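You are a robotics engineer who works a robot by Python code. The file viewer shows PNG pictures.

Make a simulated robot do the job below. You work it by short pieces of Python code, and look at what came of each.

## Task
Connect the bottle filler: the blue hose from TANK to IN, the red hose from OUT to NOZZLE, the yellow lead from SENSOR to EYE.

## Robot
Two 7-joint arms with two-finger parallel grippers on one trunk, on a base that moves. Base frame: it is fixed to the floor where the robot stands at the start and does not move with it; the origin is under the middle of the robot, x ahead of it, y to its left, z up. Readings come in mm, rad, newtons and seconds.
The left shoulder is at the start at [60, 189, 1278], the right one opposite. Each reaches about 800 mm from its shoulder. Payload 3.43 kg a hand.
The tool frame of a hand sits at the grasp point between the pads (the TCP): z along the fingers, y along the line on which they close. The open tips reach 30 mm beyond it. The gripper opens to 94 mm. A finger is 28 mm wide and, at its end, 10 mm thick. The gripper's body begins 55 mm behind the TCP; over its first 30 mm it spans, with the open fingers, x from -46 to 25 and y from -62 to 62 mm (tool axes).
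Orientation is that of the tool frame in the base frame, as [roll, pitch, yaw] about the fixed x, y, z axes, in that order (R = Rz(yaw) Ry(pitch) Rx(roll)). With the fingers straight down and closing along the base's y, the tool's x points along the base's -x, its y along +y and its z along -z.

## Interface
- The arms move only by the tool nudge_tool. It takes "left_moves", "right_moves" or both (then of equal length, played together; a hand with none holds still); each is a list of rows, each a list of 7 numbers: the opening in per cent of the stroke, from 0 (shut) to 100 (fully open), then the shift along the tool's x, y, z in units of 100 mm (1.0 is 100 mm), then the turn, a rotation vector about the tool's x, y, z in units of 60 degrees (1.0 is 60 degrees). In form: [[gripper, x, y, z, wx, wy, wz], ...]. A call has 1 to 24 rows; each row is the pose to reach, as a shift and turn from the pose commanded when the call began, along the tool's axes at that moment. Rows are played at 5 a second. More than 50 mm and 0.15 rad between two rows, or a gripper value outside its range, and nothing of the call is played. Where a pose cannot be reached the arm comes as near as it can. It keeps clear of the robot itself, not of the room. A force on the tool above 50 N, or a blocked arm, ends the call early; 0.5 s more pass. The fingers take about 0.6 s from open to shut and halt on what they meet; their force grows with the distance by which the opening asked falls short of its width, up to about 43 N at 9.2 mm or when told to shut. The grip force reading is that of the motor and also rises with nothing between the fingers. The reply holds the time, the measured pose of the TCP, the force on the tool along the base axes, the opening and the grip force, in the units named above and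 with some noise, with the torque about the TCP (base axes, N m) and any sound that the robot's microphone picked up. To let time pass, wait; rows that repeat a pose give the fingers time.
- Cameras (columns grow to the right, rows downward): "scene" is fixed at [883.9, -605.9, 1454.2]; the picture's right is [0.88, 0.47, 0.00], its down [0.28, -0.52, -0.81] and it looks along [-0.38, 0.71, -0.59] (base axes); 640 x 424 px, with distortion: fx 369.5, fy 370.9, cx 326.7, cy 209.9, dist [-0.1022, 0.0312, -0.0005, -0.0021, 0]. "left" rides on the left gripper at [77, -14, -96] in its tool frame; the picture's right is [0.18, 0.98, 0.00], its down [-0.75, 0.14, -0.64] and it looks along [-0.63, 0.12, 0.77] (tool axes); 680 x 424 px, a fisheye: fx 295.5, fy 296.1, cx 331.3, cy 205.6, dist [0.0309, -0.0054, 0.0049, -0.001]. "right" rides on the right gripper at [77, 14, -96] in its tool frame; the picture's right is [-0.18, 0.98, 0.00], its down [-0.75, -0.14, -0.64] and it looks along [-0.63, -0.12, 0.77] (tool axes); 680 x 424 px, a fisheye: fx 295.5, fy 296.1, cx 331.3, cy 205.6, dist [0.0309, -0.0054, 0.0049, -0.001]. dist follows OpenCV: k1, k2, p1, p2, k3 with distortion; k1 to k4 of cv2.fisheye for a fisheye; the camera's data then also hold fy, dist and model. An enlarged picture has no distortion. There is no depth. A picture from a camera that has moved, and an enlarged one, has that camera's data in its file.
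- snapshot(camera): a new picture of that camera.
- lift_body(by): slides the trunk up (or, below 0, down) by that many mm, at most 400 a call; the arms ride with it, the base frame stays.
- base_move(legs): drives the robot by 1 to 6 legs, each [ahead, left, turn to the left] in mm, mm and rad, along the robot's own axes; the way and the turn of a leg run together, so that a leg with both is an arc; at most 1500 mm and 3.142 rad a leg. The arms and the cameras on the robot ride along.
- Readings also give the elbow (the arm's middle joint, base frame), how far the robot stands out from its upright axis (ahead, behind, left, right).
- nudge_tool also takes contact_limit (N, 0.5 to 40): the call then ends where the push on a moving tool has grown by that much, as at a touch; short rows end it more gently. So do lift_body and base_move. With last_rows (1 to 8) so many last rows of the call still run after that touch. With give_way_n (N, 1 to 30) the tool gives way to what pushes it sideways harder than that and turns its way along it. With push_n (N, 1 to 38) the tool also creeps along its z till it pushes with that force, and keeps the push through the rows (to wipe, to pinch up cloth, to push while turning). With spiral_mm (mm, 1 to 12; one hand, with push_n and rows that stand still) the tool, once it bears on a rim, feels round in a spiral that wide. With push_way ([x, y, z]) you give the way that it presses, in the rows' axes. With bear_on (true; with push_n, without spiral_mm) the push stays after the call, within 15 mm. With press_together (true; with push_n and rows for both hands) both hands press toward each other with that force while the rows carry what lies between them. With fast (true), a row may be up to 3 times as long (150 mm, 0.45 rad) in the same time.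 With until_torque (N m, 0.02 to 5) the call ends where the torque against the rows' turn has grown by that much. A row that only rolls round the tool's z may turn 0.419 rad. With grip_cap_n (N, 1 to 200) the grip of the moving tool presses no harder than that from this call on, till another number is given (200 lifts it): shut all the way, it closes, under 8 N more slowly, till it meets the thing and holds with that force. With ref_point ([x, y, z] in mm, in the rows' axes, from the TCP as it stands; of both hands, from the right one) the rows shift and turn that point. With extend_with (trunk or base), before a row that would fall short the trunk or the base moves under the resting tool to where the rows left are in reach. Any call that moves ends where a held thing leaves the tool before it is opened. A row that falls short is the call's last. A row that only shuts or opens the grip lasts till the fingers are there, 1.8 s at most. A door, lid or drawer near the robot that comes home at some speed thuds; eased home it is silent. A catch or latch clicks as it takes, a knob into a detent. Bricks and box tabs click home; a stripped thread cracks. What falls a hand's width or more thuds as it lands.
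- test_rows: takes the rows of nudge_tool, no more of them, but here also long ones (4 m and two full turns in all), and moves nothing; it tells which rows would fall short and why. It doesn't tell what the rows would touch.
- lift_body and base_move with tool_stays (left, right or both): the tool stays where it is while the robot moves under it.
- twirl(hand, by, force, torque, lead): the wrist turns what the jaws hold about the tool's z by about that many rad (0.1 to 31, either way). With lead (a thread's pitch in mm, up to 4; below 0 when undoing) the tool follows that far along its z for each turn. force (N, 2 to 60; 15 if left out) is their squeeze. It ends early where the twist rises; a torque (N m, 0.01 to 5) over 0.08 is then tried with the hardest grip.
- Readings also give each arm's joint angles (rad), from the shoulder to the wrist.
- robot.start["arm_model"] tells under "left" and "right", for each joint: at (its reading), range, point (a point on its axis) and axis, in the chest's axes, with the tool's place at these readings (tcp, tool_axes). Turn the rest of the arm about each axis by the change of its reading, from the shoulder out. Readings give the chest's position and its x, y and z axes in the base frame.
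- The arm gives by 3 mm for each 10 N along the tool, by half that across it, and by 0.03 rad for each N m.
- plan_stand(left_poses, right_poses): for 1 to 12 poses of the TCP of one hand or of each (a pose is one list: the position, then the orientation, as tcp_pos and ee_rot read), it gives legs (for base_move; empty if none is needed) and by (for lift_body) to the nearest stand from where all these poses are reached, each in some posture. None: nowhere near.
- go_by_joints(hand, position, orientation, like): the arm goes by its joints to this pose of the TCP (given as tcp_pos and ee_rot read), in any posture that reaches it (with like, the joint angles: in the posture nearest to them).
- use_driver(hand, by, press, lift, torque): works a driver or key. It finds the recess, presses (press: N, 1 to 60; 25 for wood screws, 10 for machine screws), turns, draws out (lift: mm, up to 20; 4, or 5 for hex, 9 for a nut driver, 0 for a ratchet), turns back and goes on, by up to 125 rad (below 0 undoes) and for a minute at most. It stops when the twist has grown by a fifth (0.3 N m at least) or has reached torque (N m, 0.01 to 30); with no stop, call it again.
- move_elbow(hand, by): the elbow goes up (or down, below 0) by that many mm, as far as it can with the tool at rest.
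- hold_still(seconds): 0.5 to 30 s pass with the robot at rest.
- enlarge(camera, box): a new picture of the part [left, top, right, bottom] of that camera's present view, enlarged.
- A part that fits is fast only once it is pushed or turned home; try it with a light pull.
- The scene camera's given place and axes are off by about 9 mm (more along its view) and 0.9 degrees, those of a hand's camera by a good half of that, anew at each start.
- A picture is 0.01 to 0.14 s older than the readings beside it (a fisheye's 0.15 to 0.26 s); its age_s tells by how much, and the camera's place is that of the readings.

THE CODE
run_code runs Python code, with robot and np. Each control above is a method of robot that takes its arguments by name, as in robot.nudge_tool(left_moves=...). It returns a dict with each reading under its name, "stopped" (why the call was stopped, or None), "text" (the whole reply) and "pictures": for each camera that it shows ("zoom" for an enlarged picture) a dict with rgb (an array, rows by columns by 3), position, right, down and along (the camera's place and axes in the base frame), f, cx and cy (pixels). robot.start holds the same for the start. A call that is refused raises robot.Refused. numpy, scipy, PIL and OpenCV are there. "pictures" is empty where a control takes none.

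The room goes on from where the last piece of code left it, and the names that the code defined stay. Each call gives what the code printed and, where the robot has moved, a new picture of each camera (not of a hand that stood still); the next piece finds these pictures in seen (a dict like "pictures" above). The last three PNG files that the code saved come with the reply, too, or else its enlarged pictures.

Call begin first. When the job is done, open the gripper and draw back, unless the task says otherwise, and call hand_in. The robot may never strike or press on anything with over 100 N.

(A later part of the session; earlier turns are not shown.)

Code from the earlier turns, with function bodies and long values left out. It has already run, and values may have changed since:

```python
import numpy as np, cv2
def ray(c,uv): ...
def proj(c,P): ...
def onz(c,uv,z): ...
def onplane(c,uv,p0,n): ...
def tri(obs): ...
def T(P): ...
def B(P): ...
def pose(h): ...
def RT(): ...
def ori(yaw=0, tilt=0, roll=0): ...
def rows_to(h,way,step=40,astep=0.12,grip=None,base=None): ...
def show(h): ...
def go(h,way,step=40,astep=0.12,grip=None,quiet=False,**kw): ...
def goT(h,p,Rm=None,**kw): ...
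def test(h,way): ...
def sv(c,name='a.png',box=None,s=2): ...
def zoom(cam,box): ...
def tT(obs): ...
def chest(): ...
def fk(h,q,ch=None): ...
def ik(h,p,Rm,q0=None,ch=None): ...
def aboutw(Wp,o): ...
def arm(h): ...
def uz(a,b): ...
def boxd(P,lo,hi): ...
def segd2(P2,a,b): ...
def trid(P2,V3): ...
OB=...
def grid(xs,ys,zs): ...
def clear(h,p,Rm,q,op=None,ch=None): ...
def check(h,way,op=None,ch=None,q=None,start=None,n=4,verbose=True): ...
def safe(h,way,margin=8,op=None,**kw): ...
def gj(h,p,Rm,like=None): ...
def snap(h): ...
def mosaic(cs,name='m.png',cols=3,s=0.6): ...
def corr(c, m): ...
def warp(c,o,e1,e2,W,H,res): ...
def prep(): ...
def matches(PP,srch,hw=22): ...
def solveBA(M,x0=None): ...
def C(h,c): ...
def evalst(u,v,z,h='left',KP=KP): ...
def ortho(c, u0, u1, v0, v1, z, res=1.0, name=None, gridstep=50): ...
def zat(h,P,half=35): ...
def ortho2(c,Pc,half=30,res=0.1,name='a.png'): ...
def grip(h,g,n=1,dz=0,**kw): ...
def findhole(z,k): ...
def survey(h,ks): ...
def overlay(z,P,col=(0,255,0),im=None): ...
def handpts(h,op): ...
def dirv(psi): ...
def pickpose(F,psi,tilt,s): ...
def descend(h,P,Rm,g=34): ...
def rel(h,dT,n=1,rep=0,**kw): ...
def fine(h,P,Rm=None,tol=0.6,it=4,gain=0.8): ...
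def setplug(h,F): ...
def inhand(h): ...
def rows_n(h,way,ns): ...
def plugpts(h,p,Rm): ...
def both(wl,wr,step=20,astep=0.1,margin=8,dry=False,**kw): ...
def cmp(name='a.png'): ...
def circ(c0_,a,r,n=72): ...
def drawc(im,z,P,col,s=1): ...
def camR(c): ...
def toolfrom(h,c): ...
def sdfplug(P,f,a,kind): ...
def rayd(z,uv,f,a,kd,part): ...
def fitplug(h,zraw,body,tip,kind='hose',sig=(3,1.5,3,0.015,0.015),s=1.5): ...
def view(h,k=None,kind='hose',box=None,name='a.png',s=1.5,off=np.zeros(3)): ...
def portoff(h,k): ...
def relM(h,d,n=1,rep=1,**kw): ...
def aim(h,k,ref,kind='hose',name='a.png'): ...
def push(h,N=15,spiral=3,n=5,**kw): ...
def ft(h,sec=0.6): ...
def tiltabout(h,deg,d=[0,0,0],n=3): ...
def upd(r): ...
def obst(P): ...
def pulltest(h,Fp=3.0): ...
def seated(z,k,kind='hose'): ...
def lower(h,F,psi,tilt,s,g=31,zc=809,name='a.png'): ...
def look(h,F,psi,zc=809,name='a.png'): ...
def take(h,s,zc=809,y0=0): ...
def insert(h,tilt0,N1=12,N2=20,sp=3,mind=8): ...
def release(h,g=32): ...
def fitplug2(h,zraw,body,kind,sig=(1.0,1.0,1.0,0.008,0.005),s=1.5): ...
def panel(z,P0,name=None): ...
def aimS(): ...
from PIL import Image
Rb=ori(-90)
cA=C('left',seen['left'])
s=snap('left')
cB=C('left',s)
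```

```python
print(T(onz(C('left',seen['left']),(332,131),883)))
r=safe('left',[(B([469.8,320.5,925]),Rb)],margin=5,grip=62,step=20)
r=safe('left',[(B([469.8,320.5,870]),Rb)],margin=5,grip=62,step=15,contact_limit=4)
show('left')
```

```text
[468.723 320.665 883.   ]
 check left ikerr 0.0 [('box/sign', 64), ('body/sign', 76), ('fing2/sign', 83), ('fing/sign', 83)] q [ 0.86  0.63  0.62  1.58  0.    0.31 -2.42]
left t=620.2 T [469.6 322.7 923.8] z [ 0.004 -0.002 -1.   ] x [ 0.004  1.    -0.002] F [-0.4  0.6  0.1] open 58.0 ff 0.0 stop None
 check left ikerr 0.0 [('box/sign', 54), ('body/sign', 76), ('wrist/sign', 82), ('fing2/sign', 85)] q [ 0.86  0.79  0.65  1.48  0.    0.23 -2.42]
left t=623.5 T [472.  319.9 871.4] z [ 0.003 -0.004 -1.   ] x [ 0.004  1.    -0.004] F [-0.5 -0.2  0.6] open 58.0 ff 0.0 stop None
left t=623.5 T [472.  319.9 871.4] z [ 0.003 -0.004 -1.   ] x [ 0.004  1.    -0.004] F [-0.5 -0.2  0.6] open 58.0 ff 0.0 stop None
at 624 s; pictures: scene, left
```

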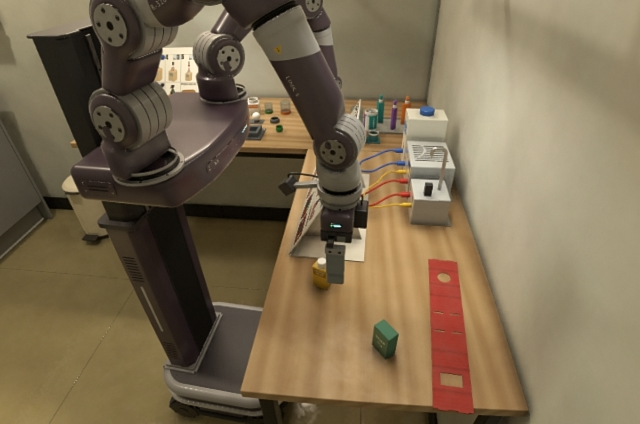

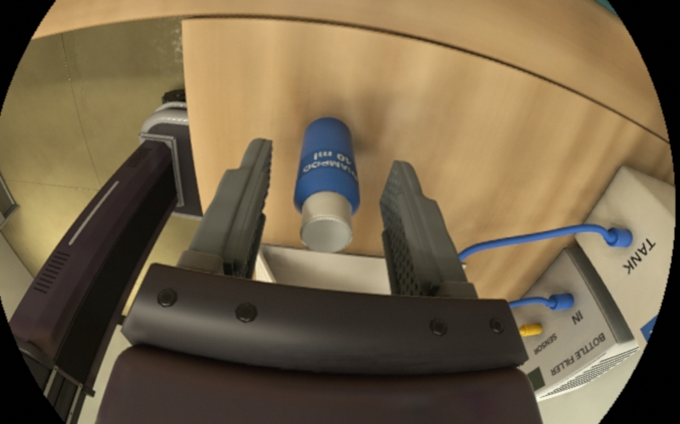

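```python
r=go('left',[(B([469.8,320.4,868]),Rb)],grip=62)
r=grip('left',0,3,grip_cap_n=15)
show('left')
Pg=T(pose('left')[0]); print(Pg)
r=go('left',[(B([Pg[0],Pg[1],Pg[2]+25]),Rb)],grip=0,step=12)
r=upd(robot.hold_still(seconds=0.6)); show('left')
```

```text
left t=624.2 T [468.4 320.  865.1] z [ 0.002  0.    -1.   ] x [-0.005  1.     0.   ] F [0.8 0.5 1. ] open 58.0 ff 0.1 stop None
left t=626.9 T [468.5 319.8 865.3] z [-0.005 -0.001 -1.   ] x [-0.006  1.    -0.001] F [ 0.1  0.3 -0.1] open 29.4 ff 11.8 stop None
left t=626.9 T [468.5 319.8 865.3] z [-0.005 -0.001 -1.   ] x [-0.006  1.    -0.001] F [ 0.1  0.3 -0.1] open 29.4 ff 11.8 stop None
[468.547 319.836 865.3  ]
left t=627.9 T [469.4 319.3 891.6] z [ 0.003  0.005 -1.   ] x [-0.002  1.     0.005] F [-0.8 -0.9 -1. ] open 29.4 ff 12.2 stop None
left t=628.5 T [469.5 319.4 891.2] z [ 0.001  0.003 -1.   ] x [-0.002  1.     0.003] F [-0.   0.2 -0.7] open 29.4 ff 12.9 stop None
at 628 s; pictures: scene, left
```

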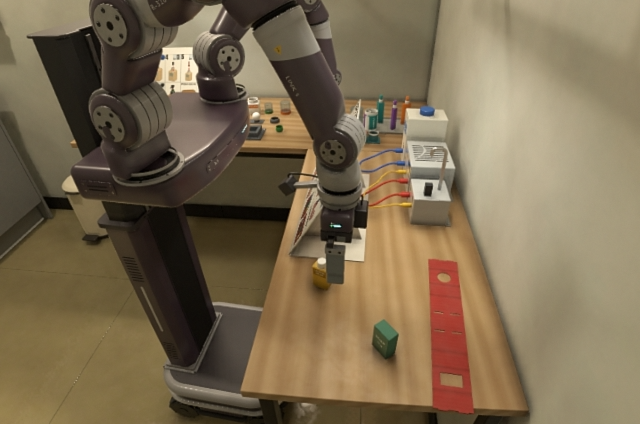

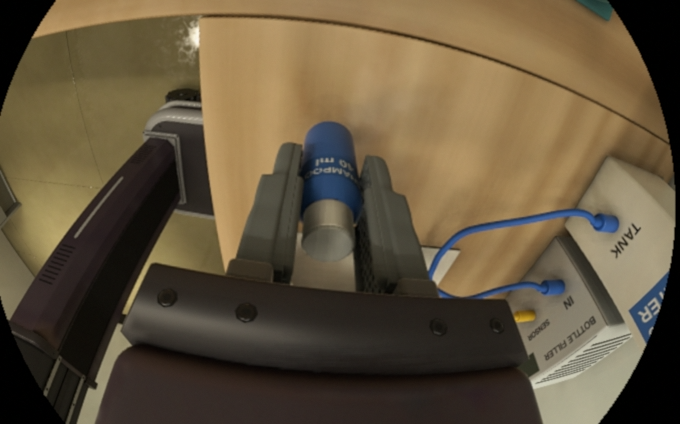

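```python
r=safe('left',[(B([540,320,891]),Rb),(B([596,313,888]),Rb)],margin=5,op=32,grip=0,step=20)
show('left')
cC=C('left',snap('left'))
ortho(cC,500,720,200,400,828,0.3,'oC.png')
```

```text
check left ikerr 0.0 [('box/sign', 48), ('fore/sign', 54), ('wrist/sign', 54), ('body/sign', 68)] q [ 0.64  0.97  0.45  1.19  0.    0.53 -2.2 ]
left t=630.4 T [595.  315.3 887.1] z [ 0.001  0.003 -1.   ] x [-0.002  1.     0.003] F [-0.7  0.1 -0.6] open 29.4 ff 12.3 stop None
left t=630.4 T [595.  315.3 887.1] z [ 0.001  0.003 -1.   ] x [-0.002  1.     0.003] F [-0.7  0.1 -0.6] open 29.4 ff 12.3 stop None
at 631 s; pictures: scene, left, oC.png
```

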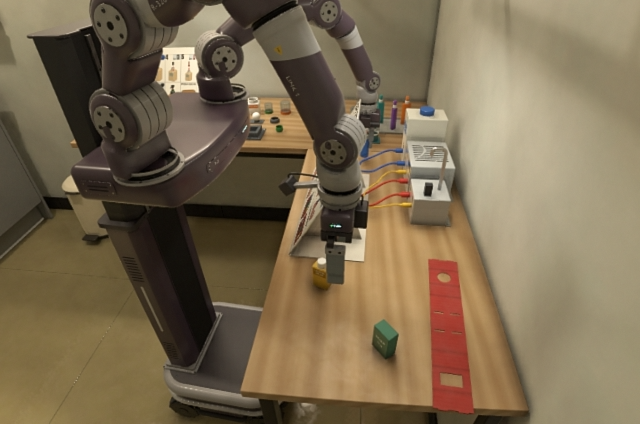

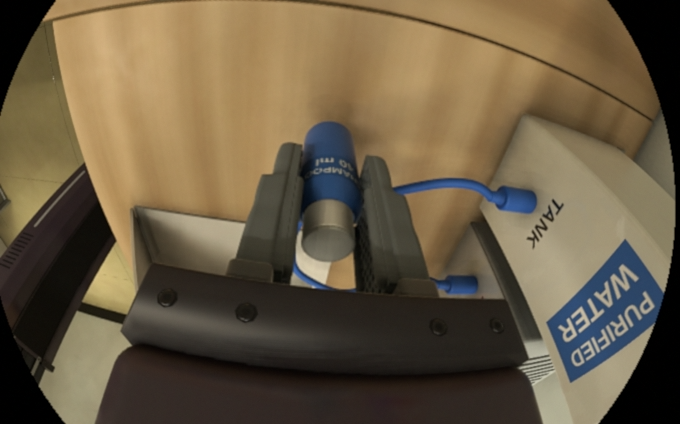

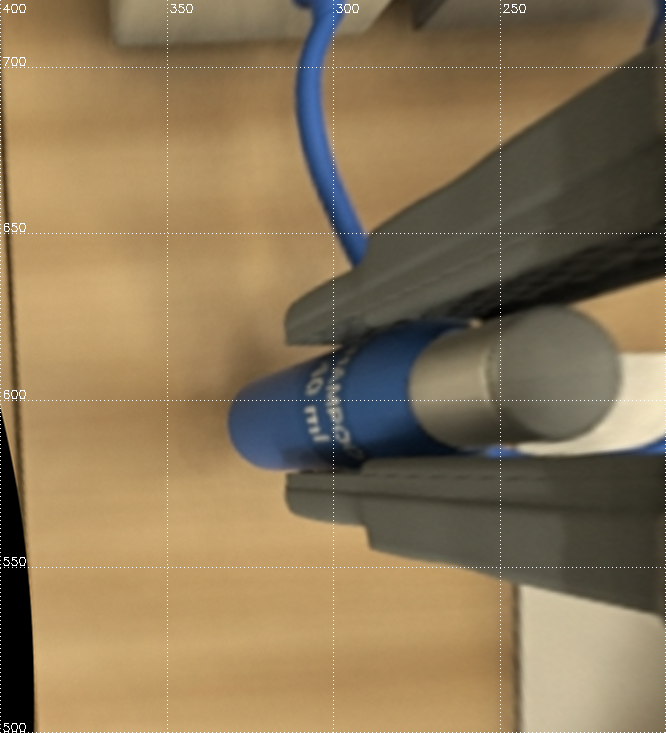

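```python
r=go('left',[(B([596,312.5,872]),Rb)],grip=0,step=8)
r=rel('left',[0,0,-12],n=8,contact_limit=2.5)
show('left')
r=upd(robot.hold_still(seconds=0.6)); show('left')
```

```text
left t=632.1 T [595.9 313.2 872.9] z [-0.002 -0.005 -1.   ] x [ 0.005  1.    -0.005] F [ 0.6 -0.2  0.2] open 29.4 ff 12.8 stop None
left t=634.1 T [596.9 312.4 866.4] z [ 0.    -0.004 -1.   ] x [ 0.005  1.    -0.004] F [ 0.5  0.  -0.4] open 29.4 ff 12.5 stop stopped in row 8 (left hand): the force on the tool changed by as much as was asked; the commanded pose now lies on the row's line, as far along as the tool got
left t=634.7 T [596.8 312.3 866.4] z [ 0.    -0.004 -1.   ] x [ 0.005  1.    -0.004] F [-0.1 -0.2  1.3] open 29.4 ff 12.3 stop None
at 635 s; pictures: scene, left
```

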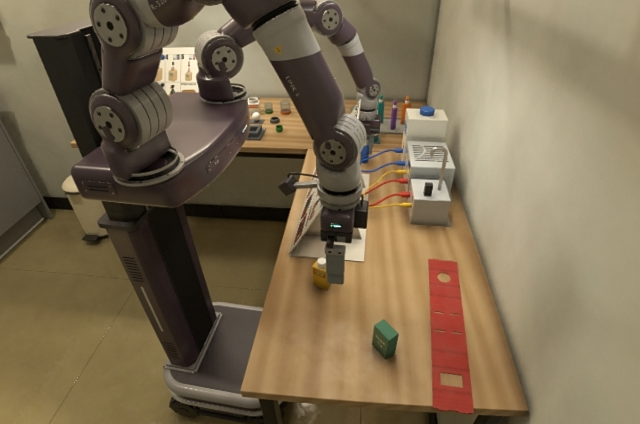

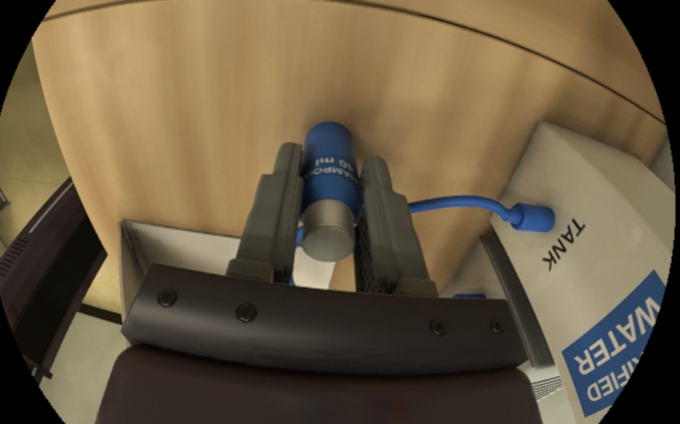

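```python
r=grip('left',46,3)
show('left')
P=T(pose('left')[0])
r=go('left',[(B([P[0],P[1],890]),Rb)],grip=46,step=10,contact_limit=3)
r=safe('left',[(B([P[0],P[1],950]),Rb)],margin=5,op=46,grip=46,step=20)
show('left')
```

```text
left t=635.7 T [596.9 311.9 866.2] z [-0.002 -0.005 -1.   ] x [ 0.005  1.    -0.005] F [ 0.8  0.2 -0.2] open 43.1 ff 0.0 stop None
left t=635.7 T [596.9 311.9 866.2] z [-0.002 -0.005 -1.   ] x [ 0.005  1.    -0.005] F [ 0.8  0.2 -0.2] open 43.1 ff 0.0 stop None
left t=637.2 T [595.3 312.6 889.3] z [-0.002  0.003 -1.   ] x [-0.004  1.     0.003] F [-0.3  1.1 -0.3] open 43.1 ff 0.0 stop None
 check left ikerr 0.0 [('box/sign', 44), ('wrist/sign', 53), ('fore/sign', 61), ('body/sign', 67)] q [ 0.64  0.81  0.44  1.29  0.    0.61 -2.2 ]
left t=638.5 T [597.  310.4 950.7] z [ 0.004 -0.003 -1.   ] x [ 0.006  1.    -0.003] F [-0.   0.5  0. ] open 43.1 ff 0.1 stop None
left t=638.5 T [597.  310.4 950.7] z [ 0.004 -0.003 -1.   ] x [ 0.006  1.    -0.003] F [-0.   0.5  0. ] open 43.1 ff 0.1 stop None
at 638 s; pictures: scene, left
```

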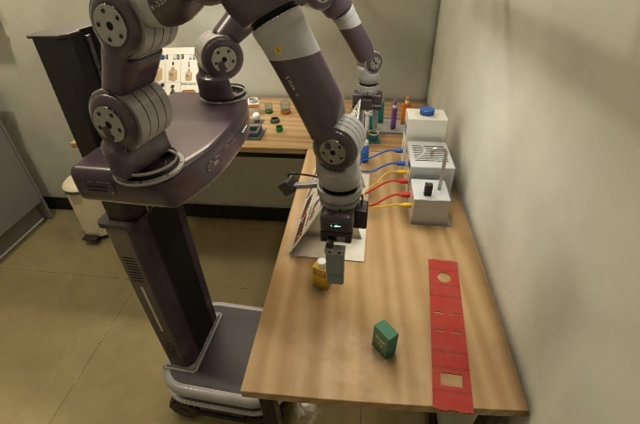

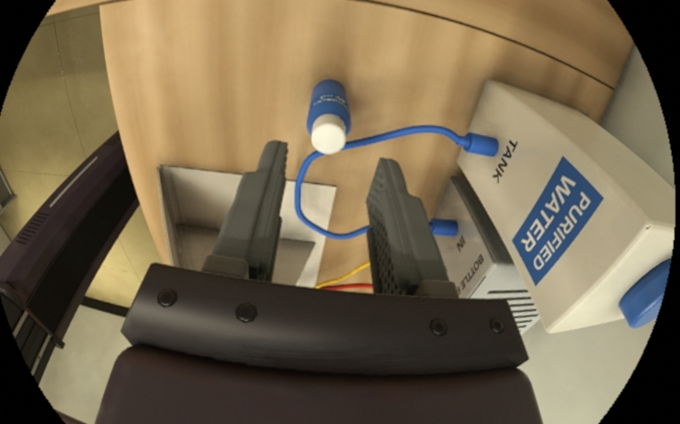

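```python
pb=T(onz(C('left',seen['left']),(328,136),883)); print(pb, np.hypot(pb[0]-609.5,pb[1]-286.2))
OB['bottle']=([580,296,800],[614,329,885])
r=safe('left',[(B([585,335,990]),Rb),(B([500,350,1040]),Rb)],margin=8,grip=100,grip_cap_n=200)
r=upd(robot.hold_still(seconds=3))
show('left'); show('right')
e=robot.enlarge(camera='scene',box=[345,105,465,235])
Image.fromarray(e['pictures']['zoom']['rgb']).save('z1.png')
```

```text
[594.922 312.723 883.   ] 30.264898164766862
 check left ikerr 0.0 [('box/sign', 55), ('fing/bottle', 55), ('wrist/sign', 70), ('body/tank', 77)] q [ 0.86  0.47  0.46  1.55  0.    0.65 -2.41]
left t=639.9 T [ 499.4  349.8 1037.2] z [ 0.005 -0.001 -1.   ] x [-0.003  1.    -0.001] F [ 0.4 -0.  -0.1] open 93.8 ff 0.0 stop None
left t=642.9 T [ 499.9  349.8 1036.8] z [ 0.002 -0.003 -1.   ] x [-0.005  1.    -0.003] F [-0.2  0.2  0.3] open 93.8 ff 0.1 stop None
right t=642.9 T [ 582.3 -392.1 1017.4] z [ 0.005  0.005 -1.   ] x [-1.     0.003 -0.005] F [-0.3  0.3  0. ] open 94.0 ff 0.0 stop None
at 643 s; pictures: scene, left, z1.png
```

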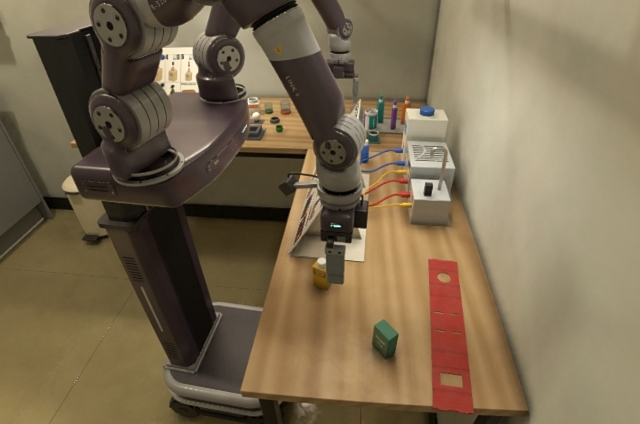

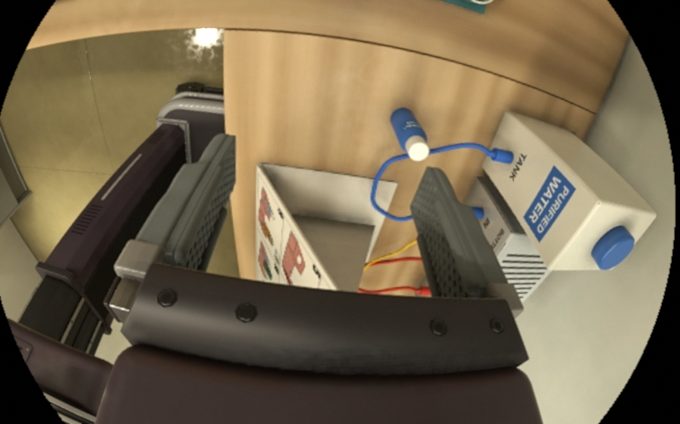

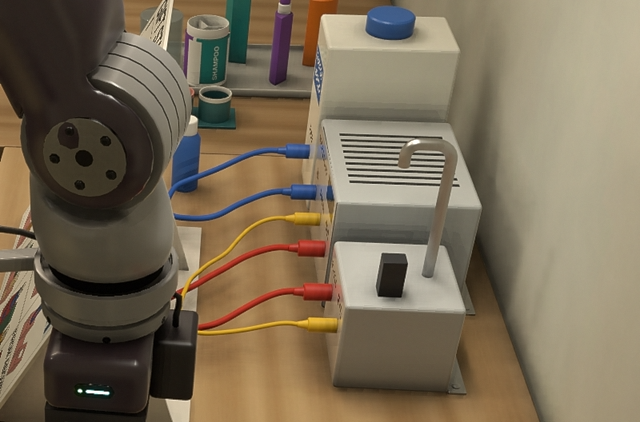

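```python
r=safe('right',[(B([450,-430,1040]),ori(0))],margin=15,grip=100)
r=upd(robot.hold_still(seconds=1))
e=robot.enlarge(camera='scene',box=[320,105,470,245])
Image.fromarray(e['pictures']['zoom']['rgb']).save('z1.png')
```

```text
check right ikerr 0.0 [('elbow/lamp', 115), ('fing/amber', 116), ('fore/lamp', 125), ('fing2/sign', 133)] q [ 0.37  0.04  0.64  2.14 -0.    0.32 -0.39]
right t=644.2 T [ 450.8 -430.3 1039.7] z [ 0.005  0.005 -1.   ] x [-1.     0.003 -0.005] F [ 0.2  0.2 -0.7] open 94.0 ff 0.0 stop None
at 645 s; pictures: scene, right, z1.png
```

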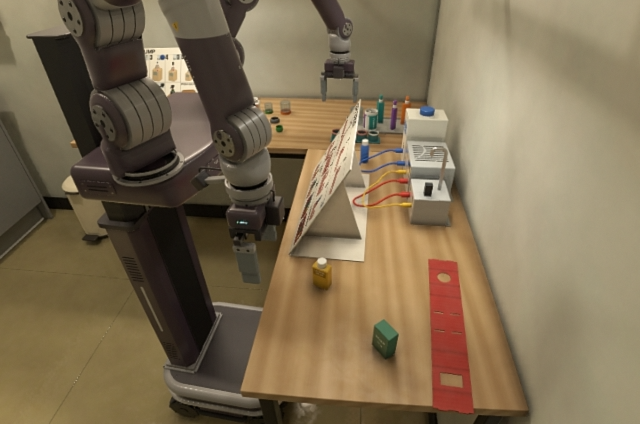

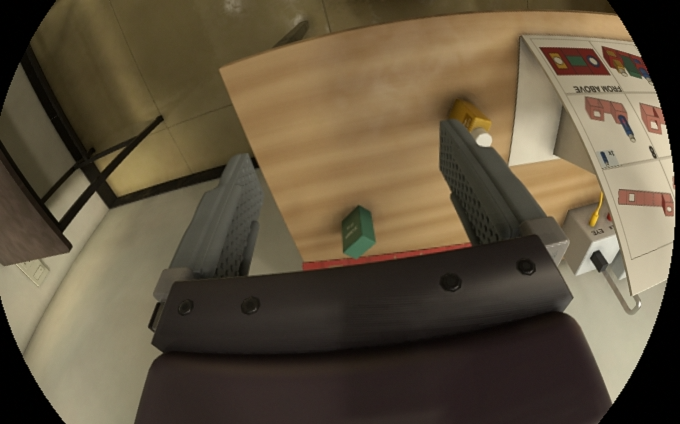

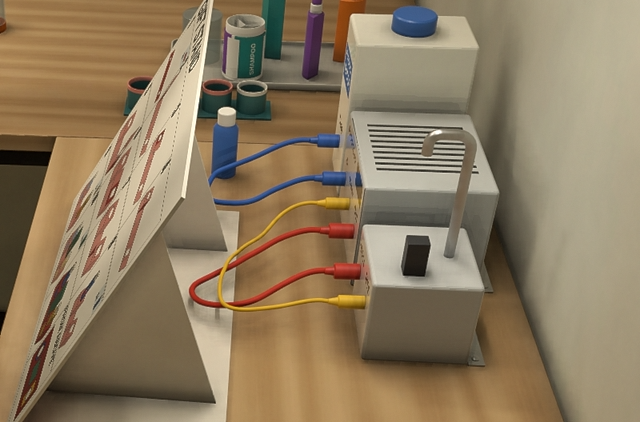

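Request:
hand_in()

```text
Handed in.
```

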